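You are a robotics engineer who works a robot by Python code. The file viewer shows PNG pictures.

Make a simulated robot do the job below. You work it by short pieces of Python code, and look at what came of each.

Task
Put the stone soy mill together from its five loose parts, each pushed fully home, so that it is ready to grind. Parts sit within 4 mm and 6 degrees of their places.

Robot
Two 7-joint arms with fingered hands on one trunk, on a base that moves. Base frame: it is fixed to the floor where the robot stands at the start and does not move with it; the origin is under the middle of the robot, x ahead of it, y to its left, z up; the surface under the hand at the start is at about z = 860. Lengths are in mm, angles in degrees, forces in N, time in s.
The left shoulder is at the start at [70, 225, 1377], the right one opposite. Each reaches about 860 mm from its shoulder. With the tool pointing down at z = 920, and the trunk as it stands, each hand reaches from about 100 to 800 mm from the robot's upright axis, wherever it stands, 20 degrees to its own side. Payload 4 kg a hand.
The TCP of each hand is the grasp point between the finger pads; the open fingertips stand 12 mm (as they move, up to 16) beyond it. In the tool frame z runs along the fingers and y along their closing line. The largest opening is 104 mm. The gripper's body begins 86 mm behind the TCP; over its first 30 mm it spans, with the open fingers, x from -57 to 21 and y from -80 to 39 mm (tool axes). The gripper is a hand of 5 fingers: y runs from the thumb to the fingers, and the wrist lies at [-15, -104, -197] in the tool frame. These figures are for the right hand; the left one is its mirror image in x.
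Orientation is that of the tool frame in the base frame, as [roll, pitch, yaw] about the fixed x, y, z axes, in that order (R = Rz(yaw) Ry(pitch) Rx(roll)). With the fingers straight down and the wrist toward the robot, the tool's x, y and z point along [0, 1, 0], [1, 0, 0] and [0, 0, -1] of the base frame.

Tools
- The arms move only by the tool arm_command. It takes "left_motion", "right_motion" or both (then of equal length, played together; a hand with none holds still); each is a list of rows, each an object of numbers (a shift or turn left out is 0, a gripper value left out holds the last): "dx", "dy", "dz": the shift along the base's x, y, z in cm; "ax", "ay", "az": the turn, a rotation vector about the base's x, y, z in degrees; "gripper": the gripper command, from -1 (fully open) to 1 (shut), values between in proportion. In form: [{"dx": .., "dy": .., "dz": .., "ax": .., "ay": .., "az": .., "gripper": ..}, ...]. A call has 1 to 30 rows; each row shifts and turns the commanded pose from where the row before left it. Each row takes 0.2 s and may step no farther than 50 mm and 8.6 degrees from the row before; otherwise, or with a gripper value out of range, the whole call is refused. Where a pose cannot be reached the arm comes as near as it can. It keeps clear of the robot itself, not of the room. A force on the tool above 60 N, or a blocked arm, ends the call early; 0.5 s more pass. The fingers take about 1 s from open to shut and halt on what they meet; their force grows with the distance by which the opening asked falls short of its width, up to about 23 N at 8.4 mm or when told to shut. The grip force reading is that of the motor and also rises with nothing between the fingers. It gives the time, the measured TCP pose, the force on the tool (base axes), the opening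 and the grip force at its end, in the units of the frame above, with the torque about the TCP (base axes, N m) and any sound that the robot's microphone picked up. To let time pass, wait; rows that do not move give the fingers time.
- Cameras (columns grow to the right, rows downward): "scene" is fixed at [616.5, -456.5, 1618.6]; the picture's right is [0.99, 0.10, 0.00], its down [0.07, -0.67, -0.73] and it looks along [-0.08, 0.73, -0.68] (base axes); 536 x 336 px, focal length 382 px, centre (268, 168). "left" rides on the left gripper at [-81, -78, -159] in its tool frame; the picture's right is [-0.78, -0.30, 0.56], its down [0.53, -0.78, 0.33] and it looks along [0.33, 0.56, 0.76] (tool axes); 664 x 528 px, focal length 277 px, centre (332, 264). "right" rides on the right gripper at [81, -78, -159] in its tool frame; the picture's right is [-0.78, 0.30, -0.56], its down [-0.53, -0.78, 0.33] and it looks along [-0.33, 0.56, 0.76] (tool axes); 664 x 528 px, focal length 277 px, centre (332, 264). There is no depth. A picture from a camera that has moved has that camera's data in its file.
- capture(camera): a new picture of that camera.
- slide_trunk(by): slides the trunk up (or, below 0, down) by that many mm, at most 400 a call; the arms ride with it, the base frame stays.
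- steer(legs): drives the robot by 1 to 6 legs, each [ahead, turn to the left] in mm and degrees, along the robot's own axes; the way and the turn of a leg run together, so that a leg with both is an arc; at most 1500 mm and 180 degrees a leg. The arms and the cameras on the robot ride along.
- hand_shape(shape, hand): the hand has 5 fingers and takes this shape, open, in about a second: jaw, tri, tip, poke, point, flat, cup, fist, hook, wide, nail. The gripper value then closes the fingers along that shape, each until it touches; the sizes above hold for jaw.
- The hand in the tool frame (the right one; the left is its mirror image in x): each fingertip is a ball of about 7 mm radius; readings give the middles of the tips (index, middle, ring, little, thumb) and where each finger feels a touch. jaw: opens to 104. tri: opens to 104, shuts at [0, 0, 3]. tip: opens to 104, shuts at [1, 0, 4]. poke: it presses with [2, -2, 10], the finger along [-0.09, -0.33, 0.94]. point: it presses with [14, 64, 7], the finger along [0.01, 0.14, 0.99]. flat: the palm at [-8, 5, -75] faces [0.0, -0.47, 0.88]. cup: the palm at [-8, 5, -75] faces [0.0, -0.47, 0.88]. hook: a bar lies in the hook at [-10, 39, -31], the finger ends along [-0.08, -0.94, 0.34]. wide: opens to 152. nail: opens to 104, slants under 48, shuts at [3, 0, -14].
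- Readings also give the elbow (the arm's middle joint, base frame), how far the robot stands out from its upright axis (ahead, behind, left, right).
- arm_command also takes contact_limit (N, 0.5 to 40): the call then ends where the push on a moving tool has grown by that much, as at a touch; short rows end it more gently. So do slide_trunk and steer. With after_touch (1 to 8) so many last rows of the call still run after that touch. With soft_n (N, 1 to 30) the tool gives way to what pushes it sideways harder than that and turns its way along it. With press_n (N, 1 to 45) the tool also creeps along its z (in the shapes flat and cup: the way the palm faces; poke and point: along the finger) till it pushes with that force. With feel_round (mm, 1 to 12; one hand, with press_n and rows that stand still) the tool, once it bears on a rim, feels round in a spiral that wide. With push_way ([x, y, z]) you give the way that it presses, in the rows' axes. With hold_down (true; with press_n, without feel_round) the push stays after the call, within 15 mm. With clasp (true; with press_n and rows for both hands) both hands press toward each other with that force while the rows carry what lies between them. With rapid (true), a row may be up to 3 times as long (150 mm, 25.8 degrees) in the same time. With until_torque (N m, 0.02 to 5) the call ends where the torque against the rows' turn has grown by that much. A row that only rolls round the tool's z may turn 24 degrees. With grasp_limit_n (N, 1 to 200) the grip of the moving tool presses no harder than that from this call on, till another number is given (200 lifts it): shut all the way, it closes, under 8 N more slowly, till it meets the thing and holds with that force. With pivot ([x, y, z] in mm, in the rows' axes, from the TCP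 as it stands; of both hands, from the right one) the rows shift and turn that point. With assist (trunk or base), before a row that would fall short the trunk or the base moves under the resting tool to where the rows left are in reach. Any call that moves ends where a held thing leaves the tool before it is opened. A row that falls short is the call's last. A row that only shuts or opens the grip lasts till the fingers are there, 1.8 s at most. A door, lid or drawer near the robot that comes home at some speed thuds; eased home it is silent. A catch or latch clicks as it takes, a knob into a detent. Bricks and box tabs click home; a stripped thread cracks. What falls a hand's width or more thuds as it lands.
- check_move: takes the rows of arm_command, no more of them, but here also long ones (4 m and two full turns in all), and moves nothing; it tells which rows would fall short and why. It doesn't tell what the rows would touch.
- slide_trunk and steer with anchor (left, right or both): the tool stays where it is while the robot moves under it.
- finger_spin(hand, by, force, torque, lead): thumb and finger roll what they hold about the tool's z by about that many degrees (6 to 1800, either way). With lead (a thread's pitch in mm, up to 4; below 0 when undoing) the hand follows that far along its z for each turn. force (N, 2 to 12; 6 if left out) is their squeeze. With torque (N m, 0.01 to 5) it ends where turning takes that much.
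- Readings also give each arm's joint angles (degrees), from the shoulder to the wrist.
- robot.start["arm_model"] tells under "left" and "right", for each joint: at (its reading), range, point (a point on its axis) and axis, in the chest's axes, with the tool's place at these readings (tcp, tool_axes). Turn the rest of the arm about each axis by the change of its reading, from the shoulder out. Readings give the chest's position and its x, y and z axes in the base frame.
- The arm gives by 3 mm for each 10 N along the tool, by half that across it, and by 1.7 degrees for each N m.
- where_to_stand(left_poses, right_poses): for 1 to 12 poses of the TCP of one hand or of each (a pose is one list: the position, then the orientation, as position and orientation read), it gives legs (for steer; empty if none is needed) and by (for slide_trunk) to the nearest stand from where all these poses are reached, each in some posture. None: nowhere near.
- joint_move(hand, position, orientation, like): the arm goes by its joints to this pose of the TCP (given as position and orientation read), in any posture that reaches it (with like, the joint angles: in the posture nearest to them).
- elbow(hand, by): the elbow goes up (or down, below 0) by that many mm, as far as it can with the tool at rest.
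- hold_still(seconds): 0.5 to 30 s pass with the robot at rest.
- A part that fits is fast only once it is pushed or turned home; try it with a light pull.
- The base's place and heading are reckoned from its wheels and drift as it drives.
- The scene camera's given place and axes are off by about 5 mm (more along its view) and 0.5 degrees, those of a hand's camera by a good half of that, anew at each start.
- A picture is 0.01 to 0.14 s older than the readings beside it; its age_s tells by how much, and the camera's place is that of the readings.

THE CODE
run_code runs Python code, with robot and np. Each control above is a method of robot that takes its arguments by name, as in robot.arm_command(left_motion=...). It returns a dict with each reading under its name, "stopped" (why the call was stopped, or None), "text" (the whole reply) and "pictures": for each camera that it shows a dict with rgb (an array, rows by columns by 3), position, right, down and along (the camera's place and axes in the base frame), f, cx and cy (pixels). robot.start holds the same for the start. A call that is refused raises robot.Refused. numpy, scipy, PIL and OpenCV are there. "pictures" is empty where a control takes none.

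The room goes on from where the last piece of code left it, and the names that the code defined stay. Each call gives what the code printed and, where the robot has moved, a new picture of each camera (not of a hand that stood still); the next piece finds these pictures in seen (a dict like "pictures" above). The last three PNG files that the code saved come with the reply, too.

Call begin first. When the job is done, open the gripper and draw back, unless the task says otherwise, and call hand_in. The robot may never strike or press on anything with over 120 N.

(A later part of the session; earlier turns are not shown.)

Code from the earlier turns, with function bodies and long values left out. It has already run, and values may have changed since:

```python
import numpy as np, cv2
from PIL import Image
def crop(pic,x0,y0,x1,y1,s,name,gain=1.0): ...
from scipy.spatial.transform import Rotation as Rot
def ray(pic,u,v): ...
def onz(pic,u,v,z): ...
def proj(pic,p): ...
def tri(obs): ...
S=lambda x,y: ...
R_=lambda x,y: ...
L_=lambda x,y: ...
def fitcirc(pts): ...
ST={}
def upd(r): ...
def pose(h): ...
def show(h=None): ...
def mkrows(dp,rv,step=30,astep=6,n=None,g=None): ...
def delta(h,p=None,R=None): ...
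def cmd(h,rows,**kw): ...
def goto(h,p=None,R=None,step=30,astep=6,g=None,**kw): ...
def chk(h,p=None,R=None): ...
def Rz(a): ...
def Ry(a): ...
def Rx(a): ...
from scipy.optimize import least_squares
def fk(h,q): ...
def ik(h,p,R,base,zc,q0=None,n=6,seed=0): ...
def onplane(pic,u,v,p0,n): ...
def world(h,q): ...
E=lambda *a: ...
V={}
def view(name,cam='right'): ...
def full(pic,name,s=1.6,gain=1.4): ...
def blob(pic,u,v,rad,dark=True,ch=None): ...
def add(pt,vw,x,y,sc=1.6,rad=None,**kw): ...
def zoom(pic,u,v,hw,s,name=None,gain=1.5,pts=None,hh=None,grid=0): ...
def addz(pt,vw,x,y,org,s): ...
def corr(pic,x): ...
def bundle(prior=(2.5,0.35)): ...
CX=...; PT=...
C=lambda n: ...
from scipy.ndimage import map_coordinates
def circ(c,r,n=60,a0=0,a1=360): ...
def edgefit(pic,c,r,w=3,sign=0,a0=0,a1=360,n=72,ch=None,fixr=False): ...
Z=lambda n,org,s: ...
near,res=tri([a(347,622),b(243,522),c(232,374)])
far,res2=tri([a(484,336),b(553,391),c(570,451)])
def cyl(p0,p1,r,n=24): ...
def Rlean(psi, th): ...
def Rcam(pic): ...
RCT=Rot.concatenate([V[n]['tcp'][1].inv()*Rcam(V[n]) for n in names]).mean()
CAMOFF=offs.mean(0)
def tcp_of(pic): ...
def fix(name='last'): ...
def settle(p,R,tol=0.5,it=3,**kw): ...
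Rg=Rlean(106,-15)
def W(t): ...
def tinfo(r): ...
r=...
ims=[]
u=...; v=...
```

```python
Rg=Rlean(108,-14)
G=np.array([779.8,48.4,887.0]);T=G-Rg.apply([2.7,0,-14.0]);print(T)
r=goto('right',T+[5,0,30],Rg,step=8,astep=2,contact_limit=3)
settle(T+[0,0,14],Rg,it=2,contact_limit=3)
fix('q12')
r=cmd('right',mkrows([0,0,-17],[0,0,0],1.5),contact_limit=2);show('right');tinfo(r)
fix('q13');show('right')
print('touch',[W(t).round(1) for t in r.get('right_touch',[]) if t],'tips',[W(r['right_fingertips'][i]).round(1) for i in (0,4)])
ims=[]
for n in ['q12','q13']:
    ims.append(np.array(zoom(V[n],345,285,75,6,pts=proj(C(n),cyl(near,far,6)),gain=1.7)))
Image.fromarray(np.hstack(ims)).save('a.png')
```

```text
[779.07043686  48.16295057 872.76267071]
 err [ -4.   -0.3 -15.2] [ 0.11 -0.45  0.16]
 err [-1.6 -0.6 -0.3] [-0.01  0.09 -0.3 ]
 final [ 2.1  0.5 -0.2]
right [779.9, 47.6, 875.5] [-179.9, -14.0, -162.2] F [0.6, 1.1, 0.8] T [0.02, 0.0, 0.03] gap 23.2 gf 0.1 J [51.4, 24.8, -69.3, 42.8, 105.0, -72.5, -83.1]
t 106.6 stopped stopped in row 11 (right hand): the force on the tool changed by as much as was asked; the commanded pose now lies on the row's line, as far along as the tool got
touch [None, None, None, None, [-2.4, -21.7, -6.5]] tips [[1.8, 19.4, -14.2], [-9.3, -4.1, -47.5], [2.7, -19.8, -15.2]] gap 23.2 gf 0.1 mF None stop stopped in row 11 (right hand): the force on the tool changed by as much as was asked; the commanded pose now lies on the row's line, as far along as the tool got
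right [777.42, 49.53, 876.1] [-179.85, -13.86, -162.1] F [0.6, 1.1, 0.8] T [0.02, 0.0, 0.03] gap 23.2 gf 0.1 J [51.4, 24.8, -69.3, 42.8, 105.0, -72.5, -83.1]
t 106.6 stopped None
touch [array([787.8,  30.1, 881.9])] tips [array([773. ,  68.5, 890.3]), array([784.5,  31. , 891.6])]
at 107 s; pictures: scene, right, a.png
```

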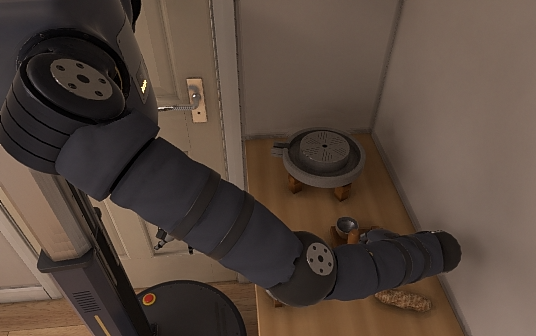

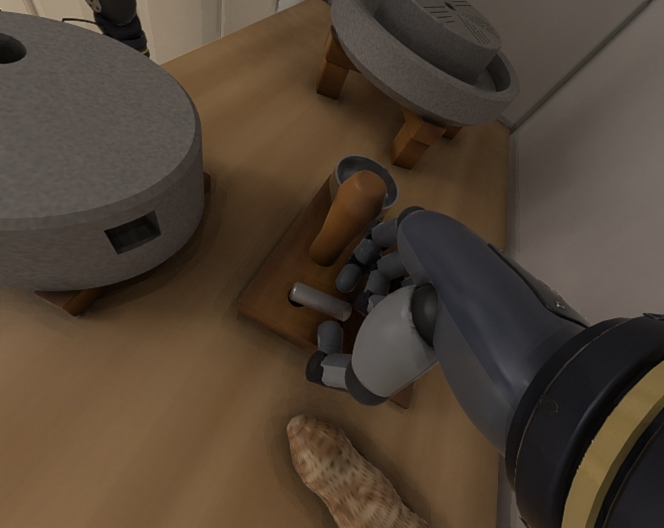

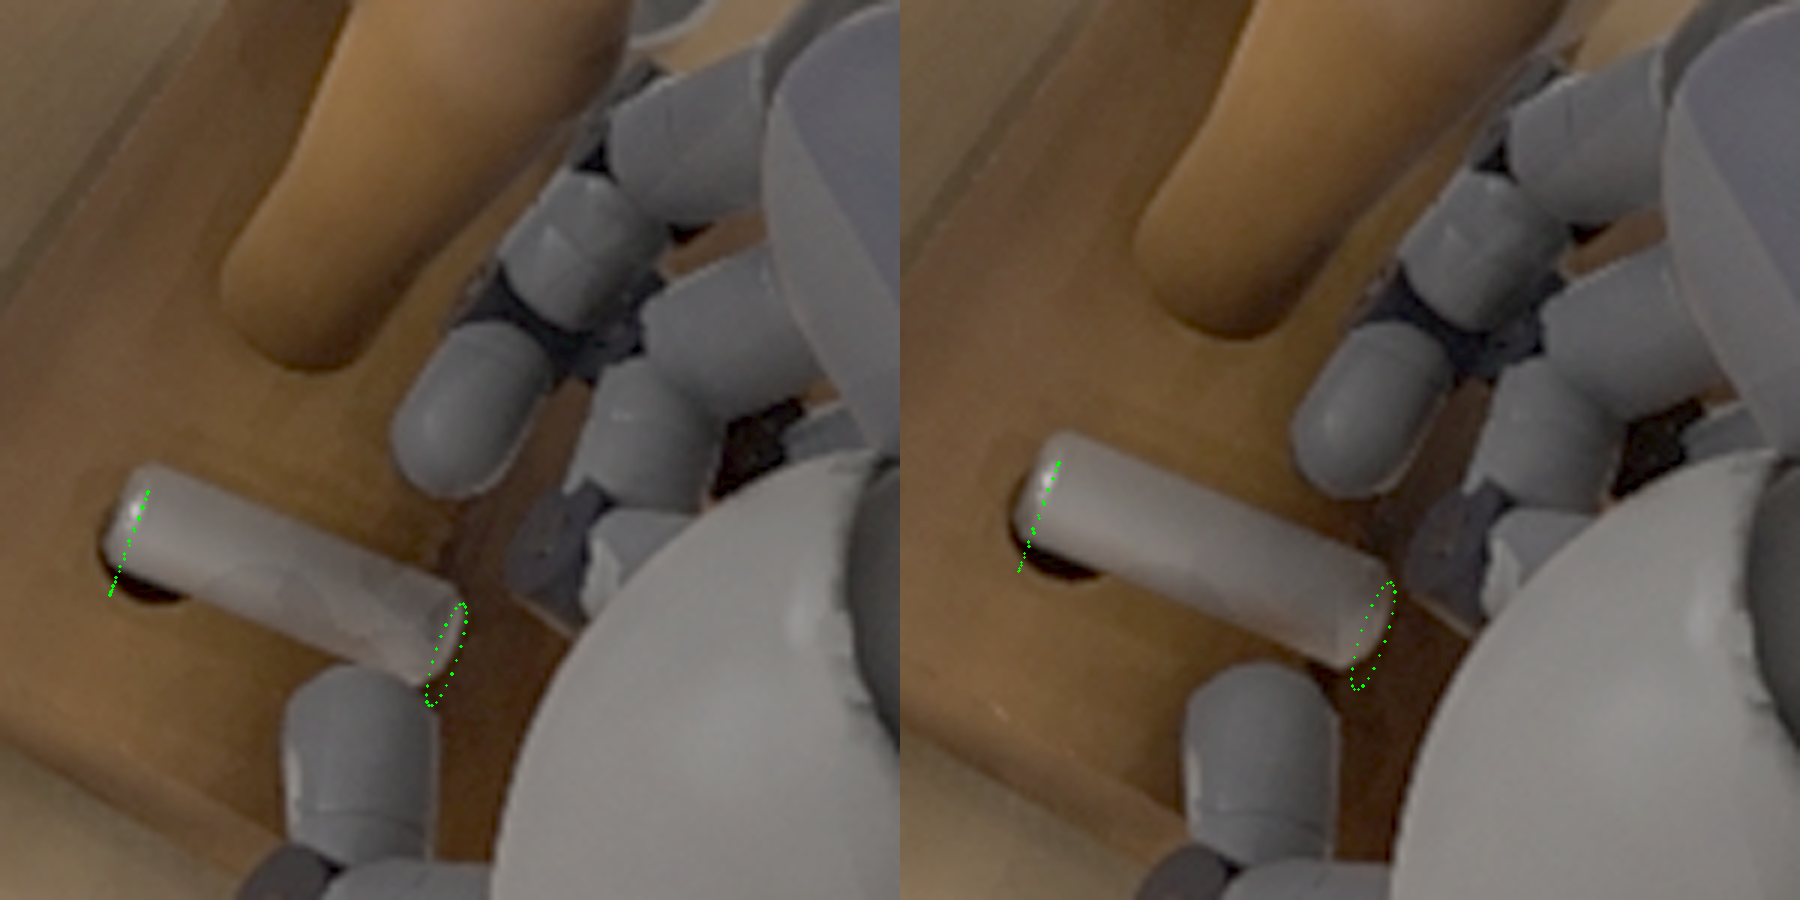

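```python
r=cmd('right',[{}]*4,press_n=3,push_way=[0,0,-1]);tinfo(r)
r=cmd('right',[{'gripper':1}]+[{}]*6,grasp_limit_n=5,press_n=3,push_way=[0,0,-1]);show('right');tinfo(r)
fix('q14');show('right')
print('touch',[W(t).round(1) for t in r.get('right_touch',[]) if t],'tips',[W(r['right_fingertips'][i]).round(1) for i in (0,4)])
zoom(V['q14'],335,300,60,8,'a.png',pts=proj(C('q14'),circ([757.6,38.5,879.5],6.5,20)),gain=1.7)
```

```text
touch [[-1.4, 16.1, -7.7], None, None, None, [-2.2, -20.2, -8.2]] tips [[1.8, 19.4, -14.2], [-9.3, -4.1, -47.5], [1.5, -18.8, -14.6]] gap 23.5 gf 0.1 mF [0.44, 0.23, 2.73] stop None
right [779.2, 48.7, 875.0] [-179.9, -14.0, -162.2] F [-0.4, -0.2, 2.9] T [-0.02, -0.01, -0.01] gap 7.3 gf 4.8 J [51.3, 24.7, -69.1, 42.5, 105.0, -72.5, -83.3]
t 109.5 stopped None
touch [[3.4, 5.7, -13.8], None, None, None, [1.7, -6.6, -13.1]] tips [[4.6, 9.5, -13.7], [-8.0, -3.9, -55.7], [3.0, -12.4, -16.6]] gap 7.3 gf 4.8 mF [0.08, -0.15, 2.96] stop None
right [777.54, 48.64, 873.98] [179.99, -13.89, -162.1] F [-0.4, -0.2, 2.9] T [-0.02, -0.01, -0.01] gap 7.3 gf 4.8 J [51.3, 24.7, -69.1, 42.5, 105.0, -72.5, -83.3]
t 109.5 stopped None
touch [array([775.8,  54.1, 888.2]), array([781. ,  42.8, 887.1])] tips [array([773.5,  57.3, 888.4]), array([782.4,  37.2, 890.8])]
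a.png origin 275 240 scale 8
at 109 s; pictures: scene, right, a.png
```

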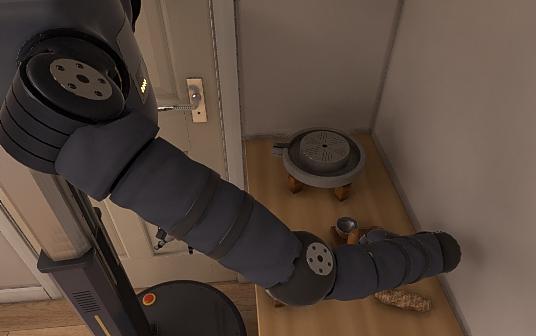

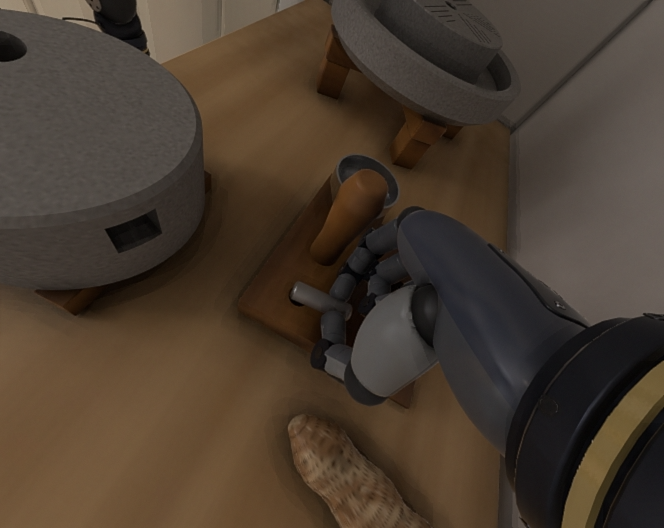

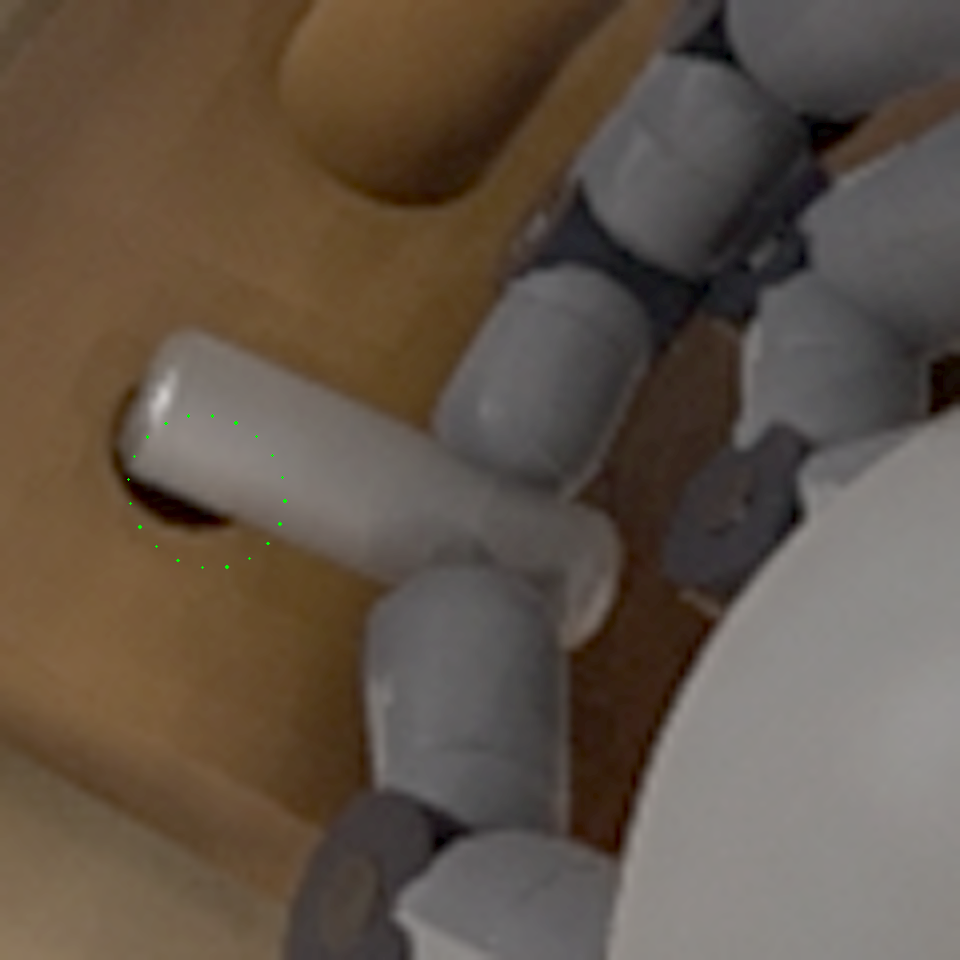

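```python
r=cmd('right',mkrows([0,0,6],[0,0,0],3)+[{},{}]);tinfo(r)
fix('q15');show('right')
r=upd(robot.hold_still(seconds=2));tinfo(r)
fix('q16')
ims=[np.array(zoom(V[n],330,305,50,6,gain=1.6)) for n in ['q14','q15','q16']]
Image.fromarray(np.hstack(ims)).save('a.png')
```

```text
touch [[2.6, 5.3, -13.3], None, None, None, [1.6, -7.1, -13.9]] tips [[2.7, 10.3, -14.0], [-7.7, -3.2, -54.1], [3.1, -12.8, -15.2]] gap 7.2 gf 3.2 mF [-0.2, 0.07, -0.47] stop None
right [779.49, 47.97, 878.74] [-179.86, -13.82, -162.21] F [-0.6, 0.0, 0.2] T [-0.01, 0.0, -0.01] gap 7.2 gf 3.2 J [51.4, 25.5, -69.0, 44.2, 104.8, -72.6, -82.3]
t 110.5 stopped None
touch [[2.8, 3.8, -13.8], None, None, None, [2.0, -6.7, -14.0]] tips [[3.6, 10.3, -14.6], [-7.7, -3.2, -54.1], [3.1, -13.3, -16.2]] gap 7.2 gf 3.2 mF [0.2, 0.0, -0.25] stop None
at 112 s; pictures: scene, right, a.png
```

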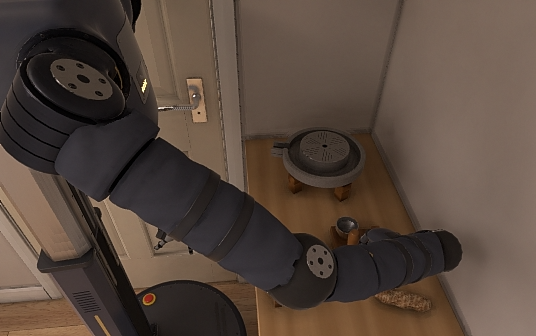

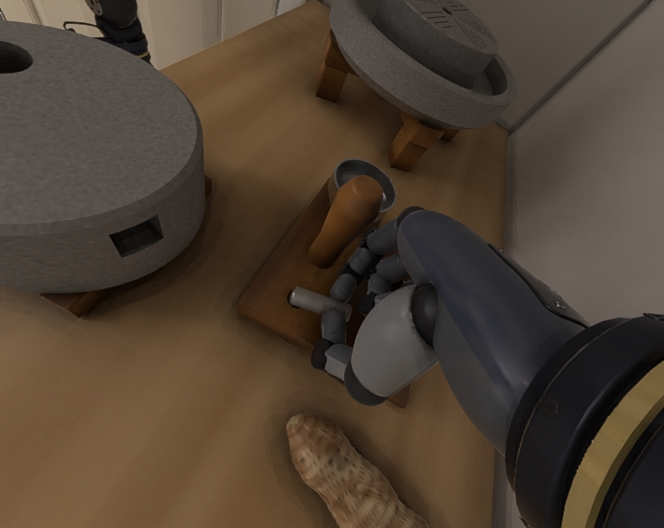

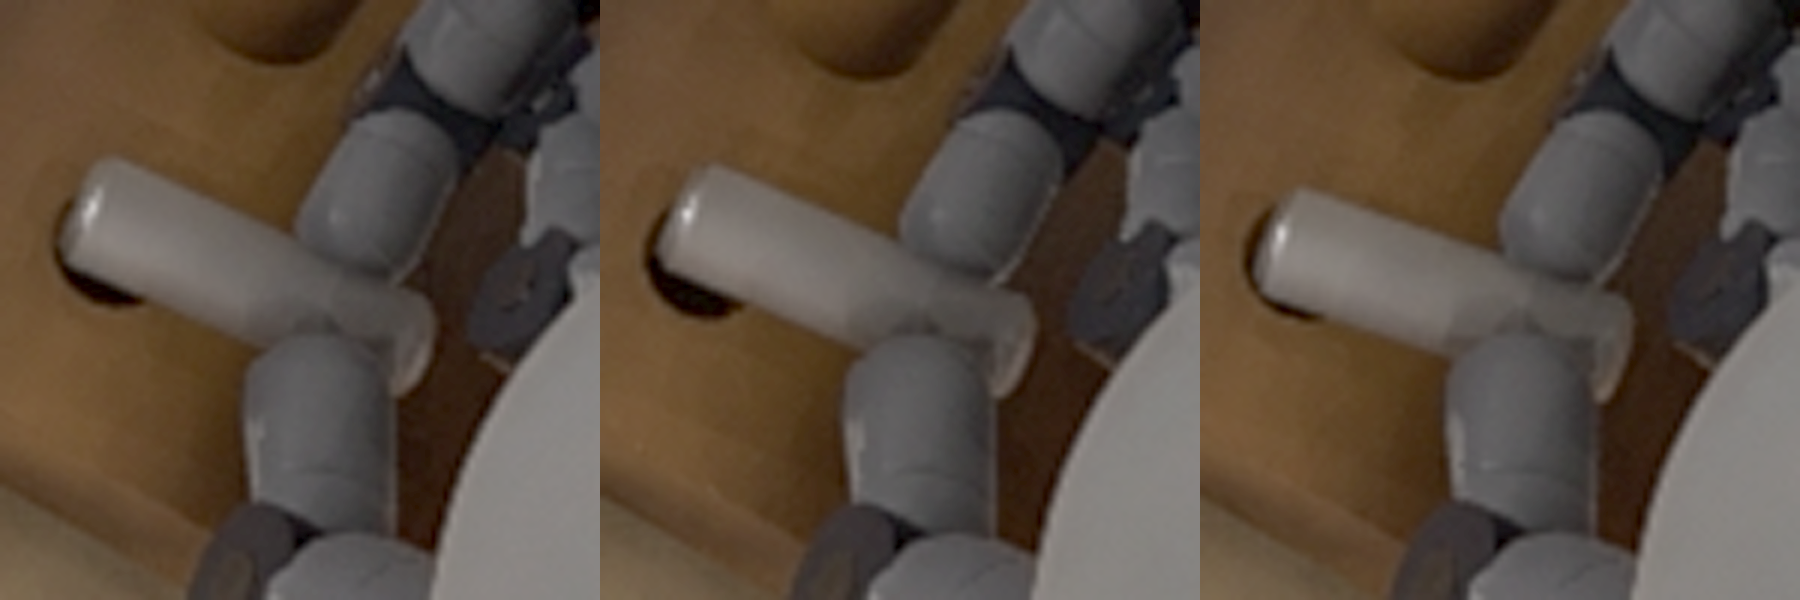

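```python
ns=[]
for i in range(3):
    r=cmd('right',mkrows([0,0,9],[0,0,0],2.25)+[{}]*3);tinfo(r)
    fix('r%d'%i);ns.append('r%d'%i)
    if r['stopped']:break
show('right')
ims=[np.array(zoom(V[n],330,305,50,6,gain=1.6)) for n in ns]
Image.fromarray(np.hstack(ims)).save('a.png')
```

```text
touch [[2.1, 3.2, -11.2], None, None, None, [1.9, -6.8, -12.4]] tips [[4.3, 8.9, -14.1], [-7.7, -3.2, -54.1], [3.4, -12.4, -15.3]] gap 6.0 gf 3.9 mF [-0.09, -0.12, -0.43] stop None
touch [[1.8, 2.4, -10.6], None, None, None, [2.4, -6.4, -13.4]] tips [[4.6, 8.6, -13.0], [-7.7, -3.2, -54.1], [3.4, -12.4, -15.3]] gap 5.6 gf 3.4 mF [-0.35, 0.11, -0.34] stop None
touch [[2.1, 3.4, -11.2], None, None, None, [2.7, -6.8, -12.4]] tips [[4.6, 8.6, -13.0], [-7.7, -3.2, -54.1], [3.4, -12.4, -15.3]] gap 5.6 gf 3.8 mF [0.0, 0.0, -0.51] stop None
right [777.8, 48.23, 906.15] [-179.96, -13.85, -162.18] F [-0.5, -0.2, -1.0] T [0.02, -0.05, 0.04] gap 5.6 gf 3.8 J [52.3, 28.8, -68.5, 51.1, 104.2, -73.5, -77.5]
t 117.5 stopped None
at 118 s; pictures: scene, right, a.png
```

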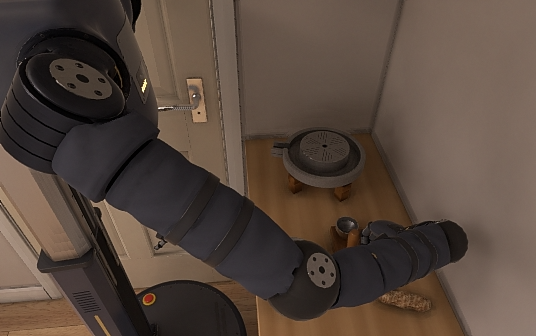

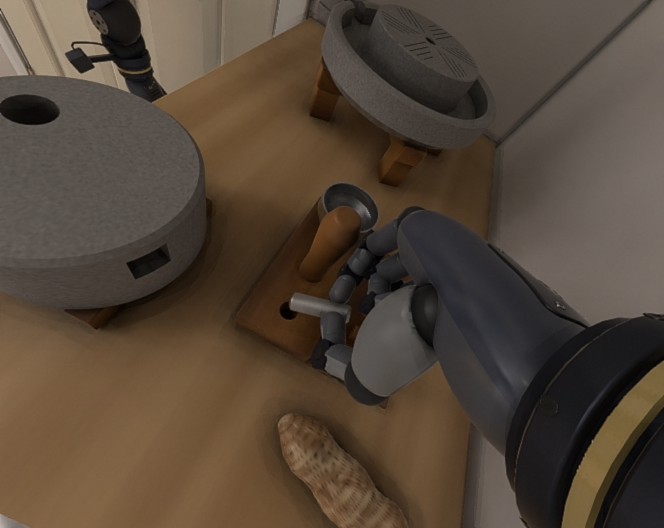

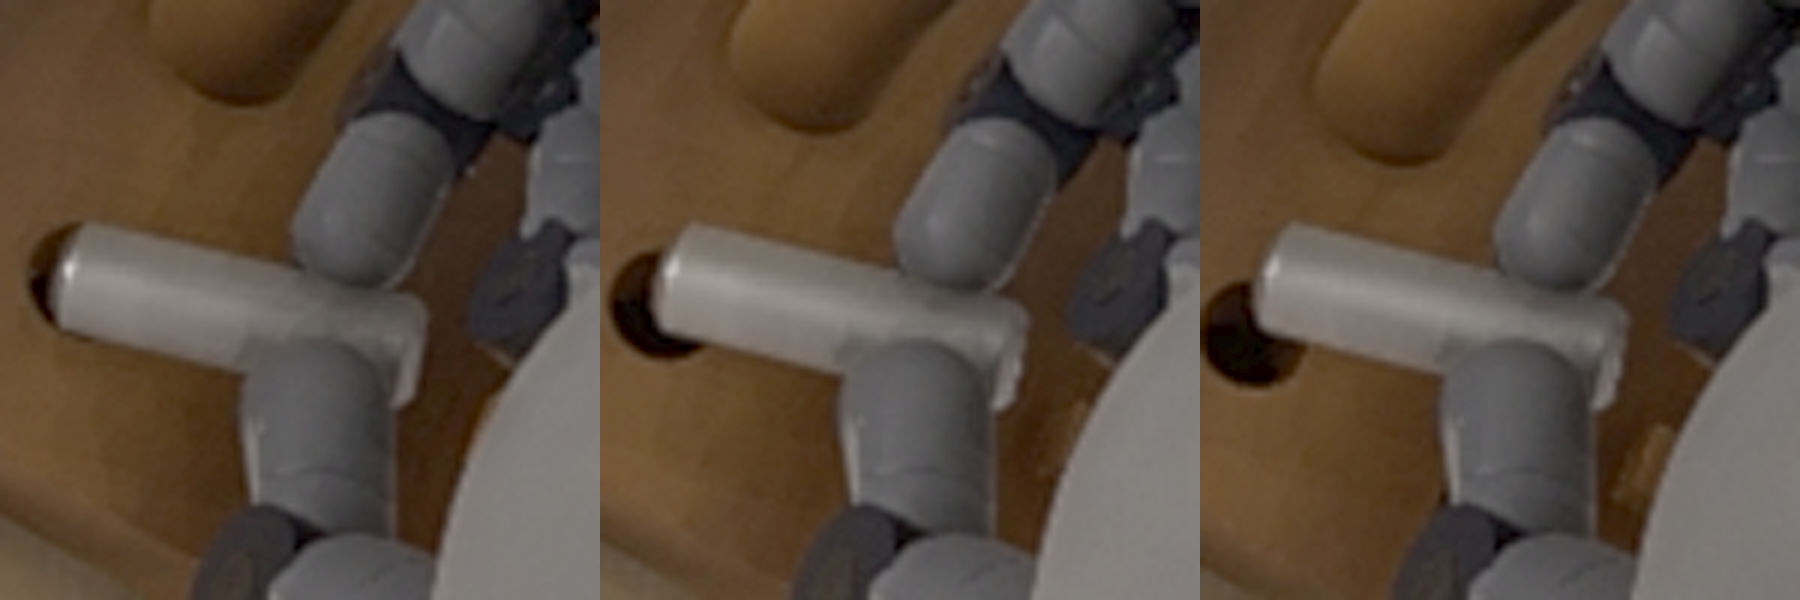

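```python
def toolcam():
    Rc=RCT.as_matrix();pic=dict(position=CAMOFF.copy(),right=Rc[:,0],down=Rc[:,1],along=Rc[:,2],f=276.7,cx=332.,cy=264.)
    return corr(pic,CX)
TC=toolcam()
print('tips px',proj(TC,[ST['right_fingertips'][i] for i in (0,4)]).round(1))
def fitpin(uv0,uv1,pinch,L=38,x0=None):
    def f(x):
        d=np.array([np.sin(x[3])*np.cos(x[4]),np.sin(x[4]),np.cos(x[3])*np.cos(x[4])]);top=x[:3];bot=top+L*d
        e=np.array(pinch)-top;e=e-d*(e@d)
        return np.r_[(proj(TC,bot)-uv0)/0.6,(proj(TC,top)-uv1)/0.8,e/1.2,np.degrees(x[4])/5]
    s=least_squares(f,[-5,-2,-18,1,0]);x=s.x
    d=np.array([np.sin(x[3])*np.cos(x[4]),np.sin(x[4]),np.cos(x[3])*np.cos(x[4])])
    print('top',x[:3].round(1),'bot',(x[:3]+L*d).round(1),'ang',np.degrees(x[3:]).round(1),'res',s.fun.round(1),'sd',np.degrees(np.sqrt(np.diag(np.linalg.inv(s.jac.T@s.jac))))[3:].round(1))
    return x[:3],d
top,d=fitpin((291.8,301.7),(348.3,314.2),(3,-1.8,-12))
zoom(V['r2'],325,305,45,10,'a.png',gain=1.7,pts=proj(TC,cyl(top,top+38*d,6)))
p,R=pose('right')
rows=mkrows([0,0,80],[0,0,0],20)
R1=Rlean(108,57)
rows+=mkrows(np.array([690,150,1050])-p-[0,0,80],(R1*R.inv()).as_rotvec(degrees=True),20,5)+mkrows([-13,189,-30],[0,0,0],25)
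print(len(rows),robot.check_move(right_motion=rows)['text'])
```

```text
tips px [[339.4 294.6]
 [333.3 323.6]]
top [ -3.8  -2.3 -16.9] bot [26.1 -4.   6.5] ang [52.  -2.6] res [ 0.1 -0.1 -0.1 -0.2  0.2  0.7 -0.2 -0.5] sd [3.5 1.8]
a.png origin 280 260 scale 10
27 every row is in reach
right fingertips at the last pose, as now bent (base frame): [[663.0, 342.0, 1024.0], [640.0, 322.0, 1056.0], [644.0, 320.0, 1074.0], [646.0, 320.0, 1087.0], [669.0, 321.0, 1026.0]]
at 118 s; pictures: scene, a.png
```

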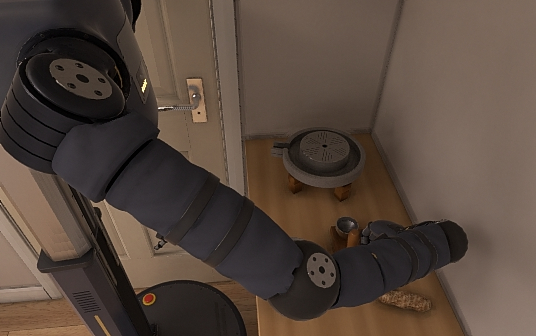

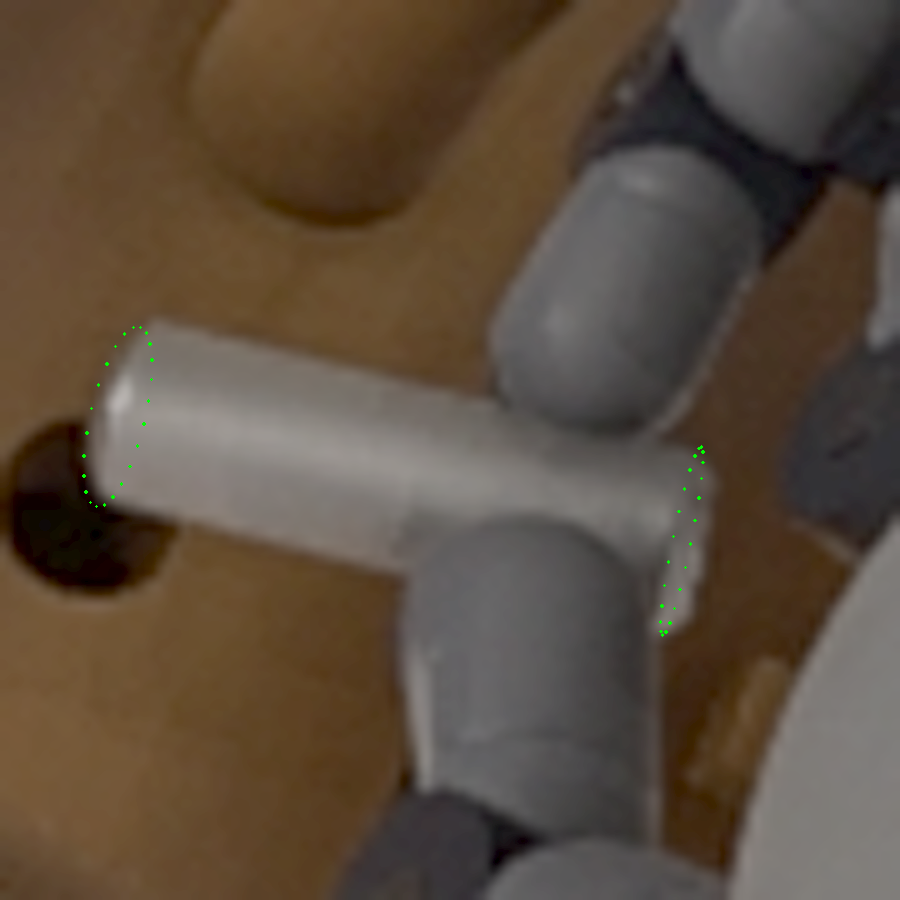

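```python
r=cmd('right',mkrows([6,0,75],[0,0,0],8));tinfo(r)
R1=Rlean(112,52)
r=goto('right',[700,170,1040],R1,step=12,astep=3.5);tinfo(r);fix('s0')
bot=top+38*d
Tp=np.array([677,339.1,975.7+25])-R1.apply(bot);print(Tp)
if not r['stopped']:
    r=goto('right',Tp+[0,0,10],R1,step=15);tinfo(r)
fix('s1');show('right')
ims=[np.array(zoom(V[n],320,320,60,7,gain=1.7,pts=np.r_[proj(TC,cyl(top,top+38*d,6)),proj(C(n),circ(PT['bed'],6.5,20))])) for n in ['s0','s1']]
Image.fromarray(np.hstack(ims)).save('a.png')
```

```text
touch [[2.0, 3.6, -11.2], None, None, None, [3.9, -6.9, -11.1]] tips [[4.6, 8.6, -13.0], [-7.7, -3.2, -54.1], [3.4, -12.4, -15.3]] gap 5.6 gf 2.9 mF None stop None
touch [[2.0, 2.8, -9.8], None, None, None, [3.5, -6.6, -11.3]] tips [[4.6, 8.6, -13.0], [-7.7, -3.2, -54.1], [3.4, -12.4, -15.3]] gap 5.4 gf 3.2 mF None stop None
[ 685.70096046  346.91597535 1025.29238216]
touch [[2.0, 3.0, -9.8], None, None, None, [3.5, -7.4, -10.7]] tips [[4.6, 8.6, -13.0], [-7.7, -3.2, -54.1], [3.4, -12.4, -15.3]] gap 5.4 gf 2.9 mF None stop None
right [686.2, 345.25, 1036.62] [179.7, 52.37, -158.07] F [0.0, -0.3, 0.4] T [0.0, -0.01, -0.02] gap 5.4 gf 2.9 J [38.2, 10.6, -68.4, 96.7, 11.0, -45.5, -32.2]
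t 127.1 stopped None
at 127 s; pictures: scene, right, a.png
```

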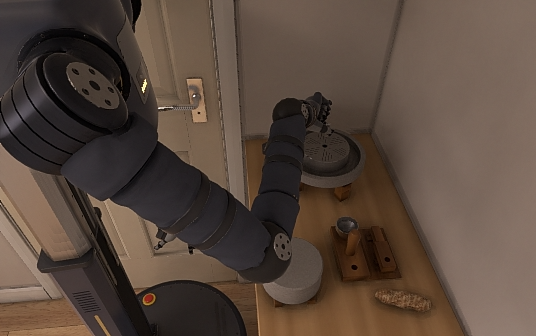

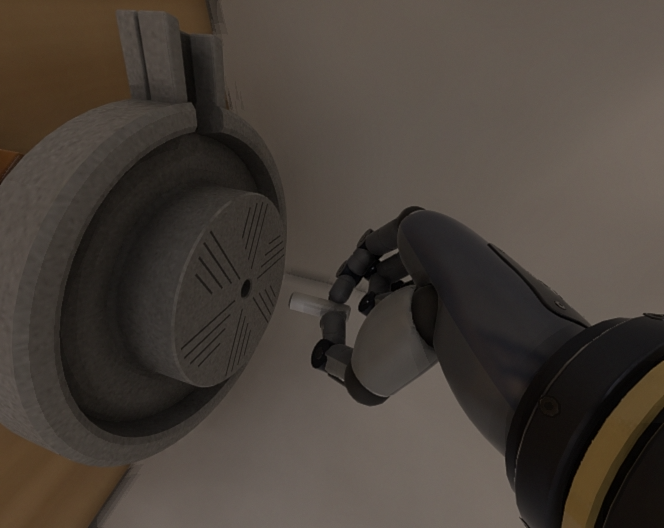

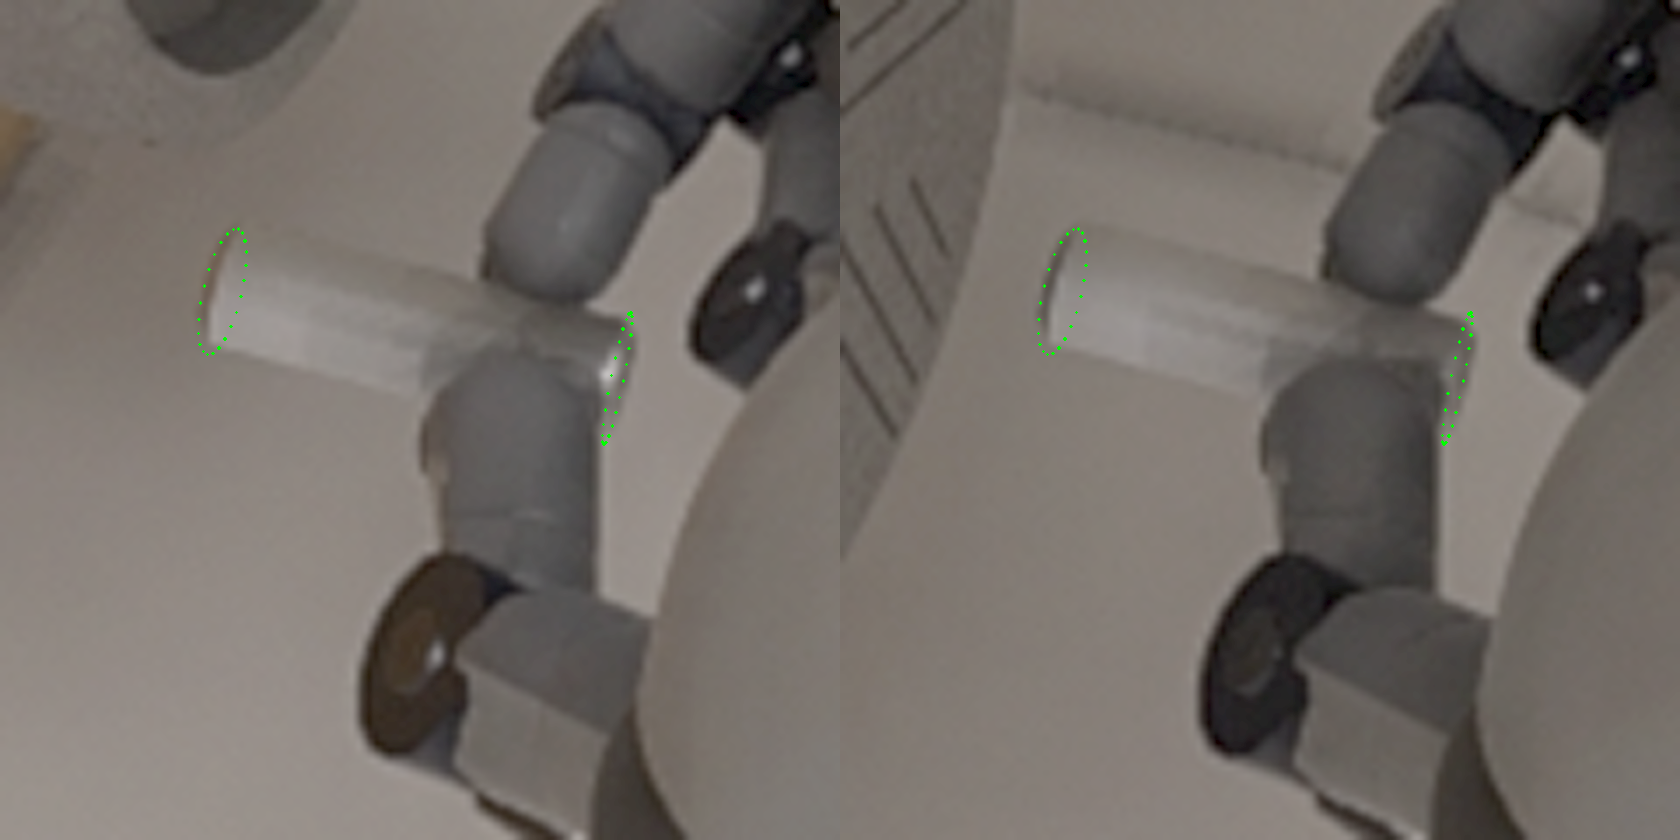

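```python
def edgepts(pic,pts3,w=4,sign=0,closed=True,ch=None):
    # search along image normals of projected closed curve
    g=pic['rgb'].astype(float);g=g.mean(2) if ch is None else g@np.array(ch,float);g=cv2.GaussianBlur(g,(0,0),0.7)
    uv=proj(pic,pts3);t=np.roll(uv,-1,0)-np.roll(uv,1,0);n=np.c_[t[:,1],-t[:,0]];n/=np.linalg.norm(n,axis=1)[:,None]
    n*=np.sign(((uv-uv.mean(0))*n).sum(1))[:,None]
    s=np.arange(-w,w,.1);out=[];st=[]
    for p,nn in zip(uv,n):
        q=p+s[:,None]*nn-.5
        val=map_coordinates(g,[q[:,1],q[:,0]],order=1,mode='nearest')
        dd=np.convolve(np.gradient(val),np.hanning(11),'same');dd=abs(dd) if sign==0 else dd*sign
        k=np.argmax(dd);out.append(p+s[k]*nn);st.append(dd[k])
    return np.array(out),n,np.array(st)
def locate(pic,c,rings,w=4,it=3):
    c=np.array(c,float)
    for i in range(it):
        data=[]
        for (r,dz,sign,n) in rings:
            rel=circ([0,0,dz],r,n);e,nn,st=edgepts(pic,c+rel,w if i==0 else 2.5,sign);data.append((rel,e,nn,st>np.percentile(st,20)))
        f=lambda x:np.concatenate([(((proj(pic,x+rel)-e)*nn).sum(1))[ok] for rel,e,nn,ok in data])
        s=least_squares(f,c,loss='cauchy',f_scale=0.4);c=s.x
    return c,float(np.median(abs(s.fun)))
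BR=[(65,0,-1,90),(6.5,0,1,30)]
for n in ['m1','m2','m3','s1']: print(n,locate(C(n),PT['bed'],BR,w=5))
cb,_=locate(C('s1'),PT['bed'],BR,w=5)
zoom(V['s1'],260,290,110,4,'a.png',gain=1.8,pts=proj(C('s1'),np.r_[circ(cb,65,60),circ(cb,6.5,12),cb+np.outer(np.arange(5,80,5),[0,0,1])]))
view('sc1','scene');zoom(V['sc1'],322,130,25,18,'b.png',gain=1.6)
print('pin bottom',W(bot).round(1),'top',W(top).round(1))
```

```text
m1 (array([676.88200376, 338.69188427, 975.80252175]), 0.10354410637632422)
m2 (array([677.29213758, 339.17091983, 975.46644357]), 0.10401537627899675)
m3 (array([676.9692612 , 339.10852111, 975.51183708]), 0.18491738786573383)
s1 (array([678.89231382, 339.5709768 , 976.57914835]), 0.30820963636812604)
a.png origin 150 180 scale 4
b.png origin 297 105 scale 18
pin bottom [ 677.6  337.5 1011.9] top [ 676.8  338.9 1049.9]
at 127 s; pictures: a.png, b.png
```

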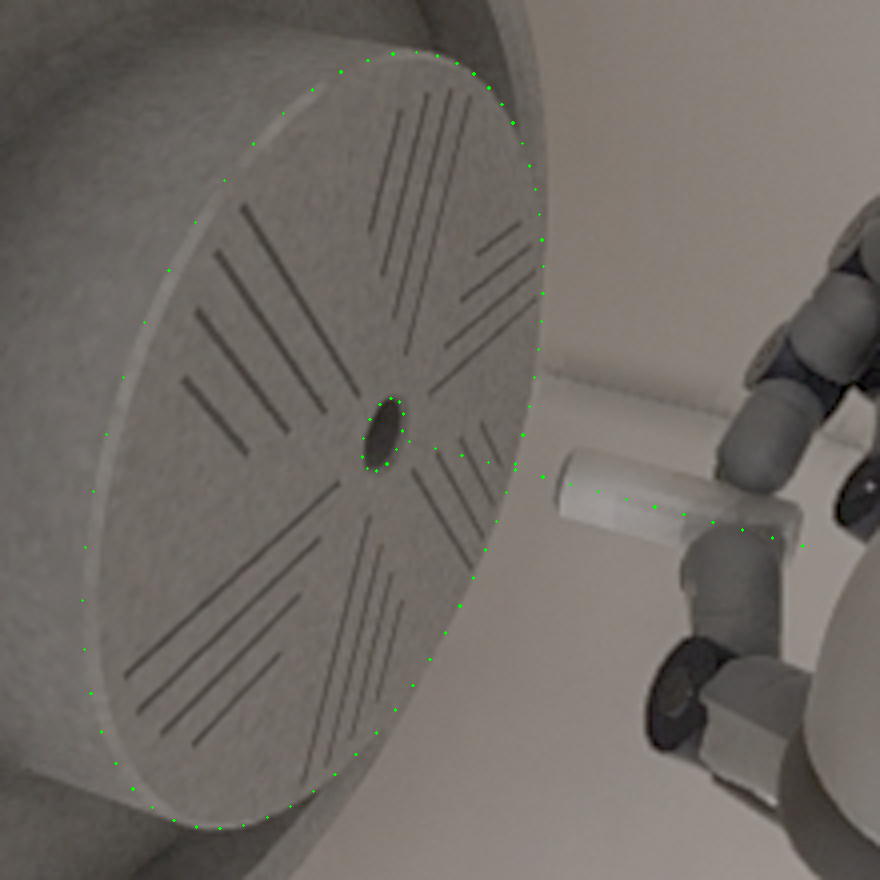

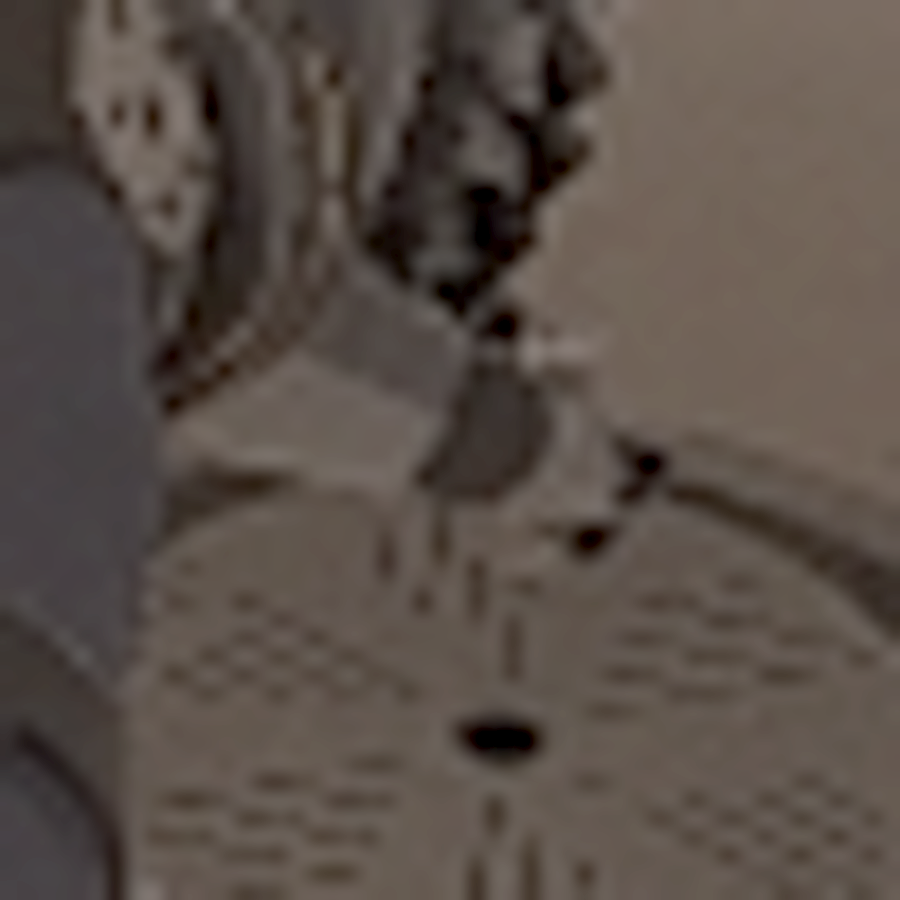

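```python
BR=[(64.6,0,-1,90),(6.5,0,1,30)]
def holepos(n):
    pic=C(n);u,v=proj(pic,cb);b=blob(V[n],u,v,13)
    return b
# straighten pin
dw=pose('right')[1].apply(d);print('pin dir',dw.round(3))
def align(a,b):
    a=np.array(a,float);b=np.array(b,float);c=np.cross(a,b);return Rot.from_rotvec(c/np.linalg.norm(c)*np.arctan2(np.linalg.norm(c),a@b))
R2=align(dw,[0,0,-1])*pose('right')[1]
goto('right',cb+[0,0,14]-R2.apply(bot),R2,step=6,astep=1.5)
for k in range(3):
    fix('s2');c2,e=locate(C('s2'),cb,BR,w=4);b=holepos('s2')
    print('bed',c2.round(1),e,'hole on z',onz(C('s2'),b[0],b[1],975.8).round(1),'pin',W(bot).round(1),'dir',pose('right')[1].apply(d).round(3))
    dp=c2+[0,0,6]-W(bot)
    if np.linalg.norm(dp[:2])<0.5 and abs(dp[2])<1.5:break
    cmd('right',mkrows(dp,[0,0,0],3)+[{}])
zoom(V['s2'],305,300,50,9,'a.png',gain=1.8,pts=np.r_[proj(TC,cyl(top,top+38*d,6)),proj(C('s2'),np.r_[circ(c2,6.5,12),c2+np.outer(np.arange(5,50,5),[0,0,1])])])
```

```text
pin dir [ 0.022 -0.037 -0.999]
bed [677.7 340.5 977.6] 0.47864991187046324 hole on z [681.4 344.3 975.8] pin [677.7 340.9 990.5] dir [ 0.    -0.004 -1.   ]
bed [678.  340.2 977.4] 0.6298235870481315 hole on z [683.5 347.3 975.8] pin [678.8 340.9 981.9] dir [ 0.001 -0.004 -1.   ]
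bed [677.5 340.1 978.3] 0.64543948566954 hole on z [683.6 346.4 975.8] pin [676.6 339.2 985. ] dir [-0.001 -0.004 -1.   ]
a.png origin 255 250 scale 9
at 130 s; pictures: scene, right, a.png
```

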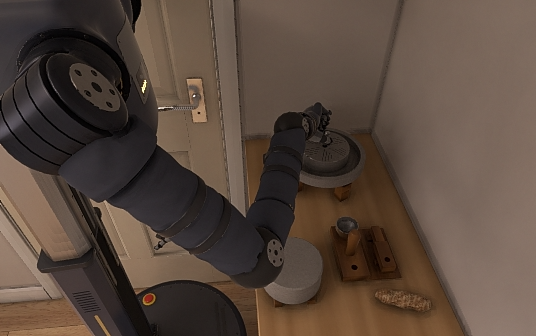

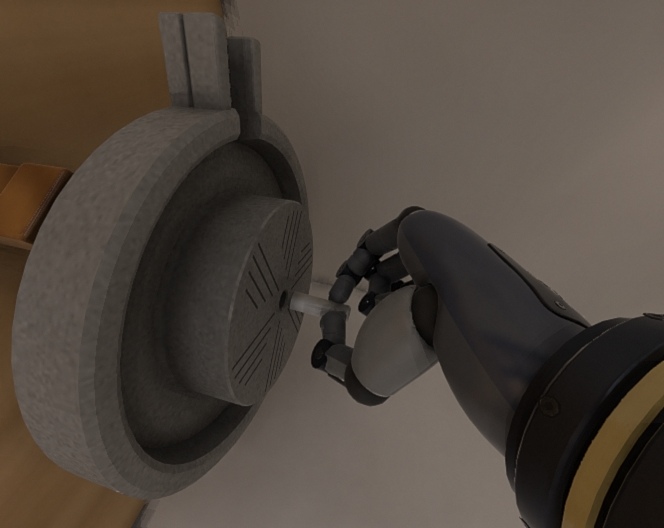

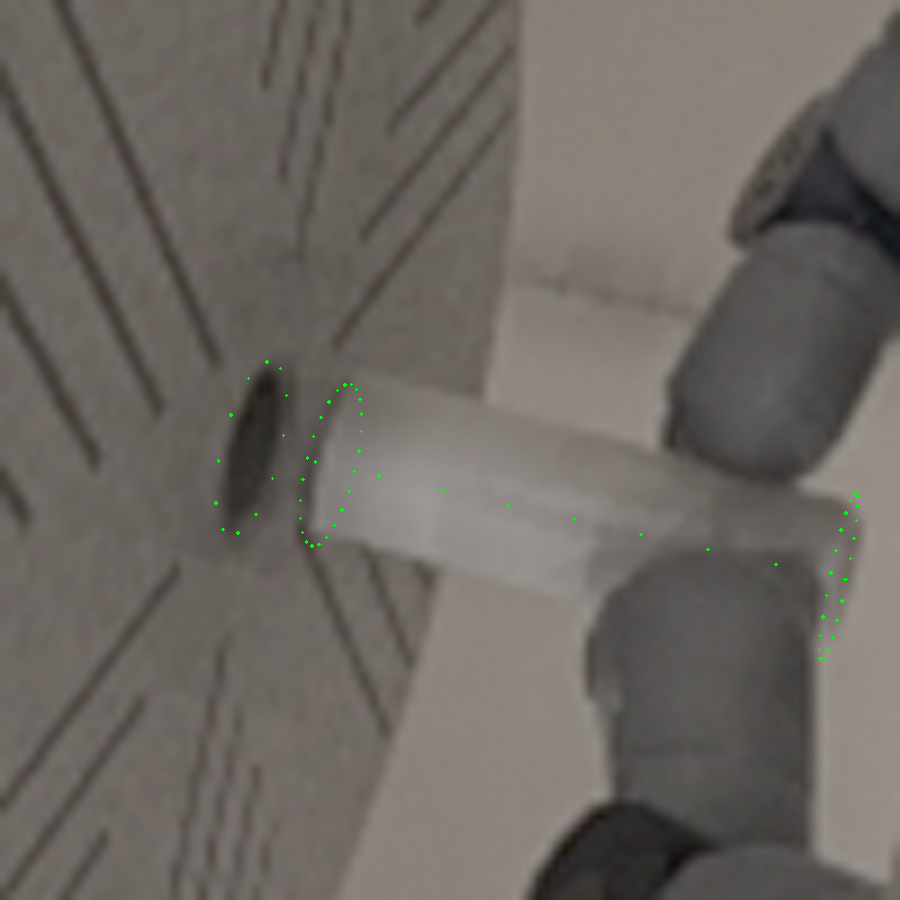

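```python
pic=C('s2');side=pic['down'].copy();side[2]=0;side/=np.linalg.norm(side);fw=np.cross([0,0,1],side);fw*=np.sign(fw@pic['along']);print(side.round(2),fw.round(2))
cmd('right',mkrows(0.4*side,[0,0,0],3))
r=cmd('right',mkrows([0,0,-14],[0,0,0],0.8),contact_limit=1.5);tinfo(r);show('right')
fix('s3');c3,e=locate(C('s3'),c2,[(64.6,0,-1,90)],w=4);print(c3.round(1),e,W(bot).round(1))
zoom(V['s3'],305,300,50,9,'a.png',gain=1.8,pts=np.r_[proj(TC,cyl(top,top+38*d,6)),proj(C('s3'),np.r_[circ(c3,6.5,12)])])
```

```text
[ 0.86 -0.52  0.  ] [ 0.52  0.86 -0.  ]
touch [[1.4, 2.9, -10.4], None, None, None, [3.0, -6.8, -10.8]] tips [[4.6, 8.6, -13.0], [-7.7, -3.2, -54.1], [3.4, -12.4, -15.3]] gap 5.4 gf 2.5 mF None stop None
right [687.7, 346.3, 995.0] [176.2, 51.7, -160.8] F [0.1, -0.1, -0.6] T [0.03, -0.05, -0.01] gap 5.4 gf 2.5 J [34.7, 10.4, -68.5, 90.9, 8.6, -37.1, -31.6]
t 134.9 stopped None
[678.7 338.9 977.7] 0.7315217202102922 [680.  338.9 970.5]
a.png origin 255 250 scale 9
at 135 s; pictures: scene, right, a.png
```

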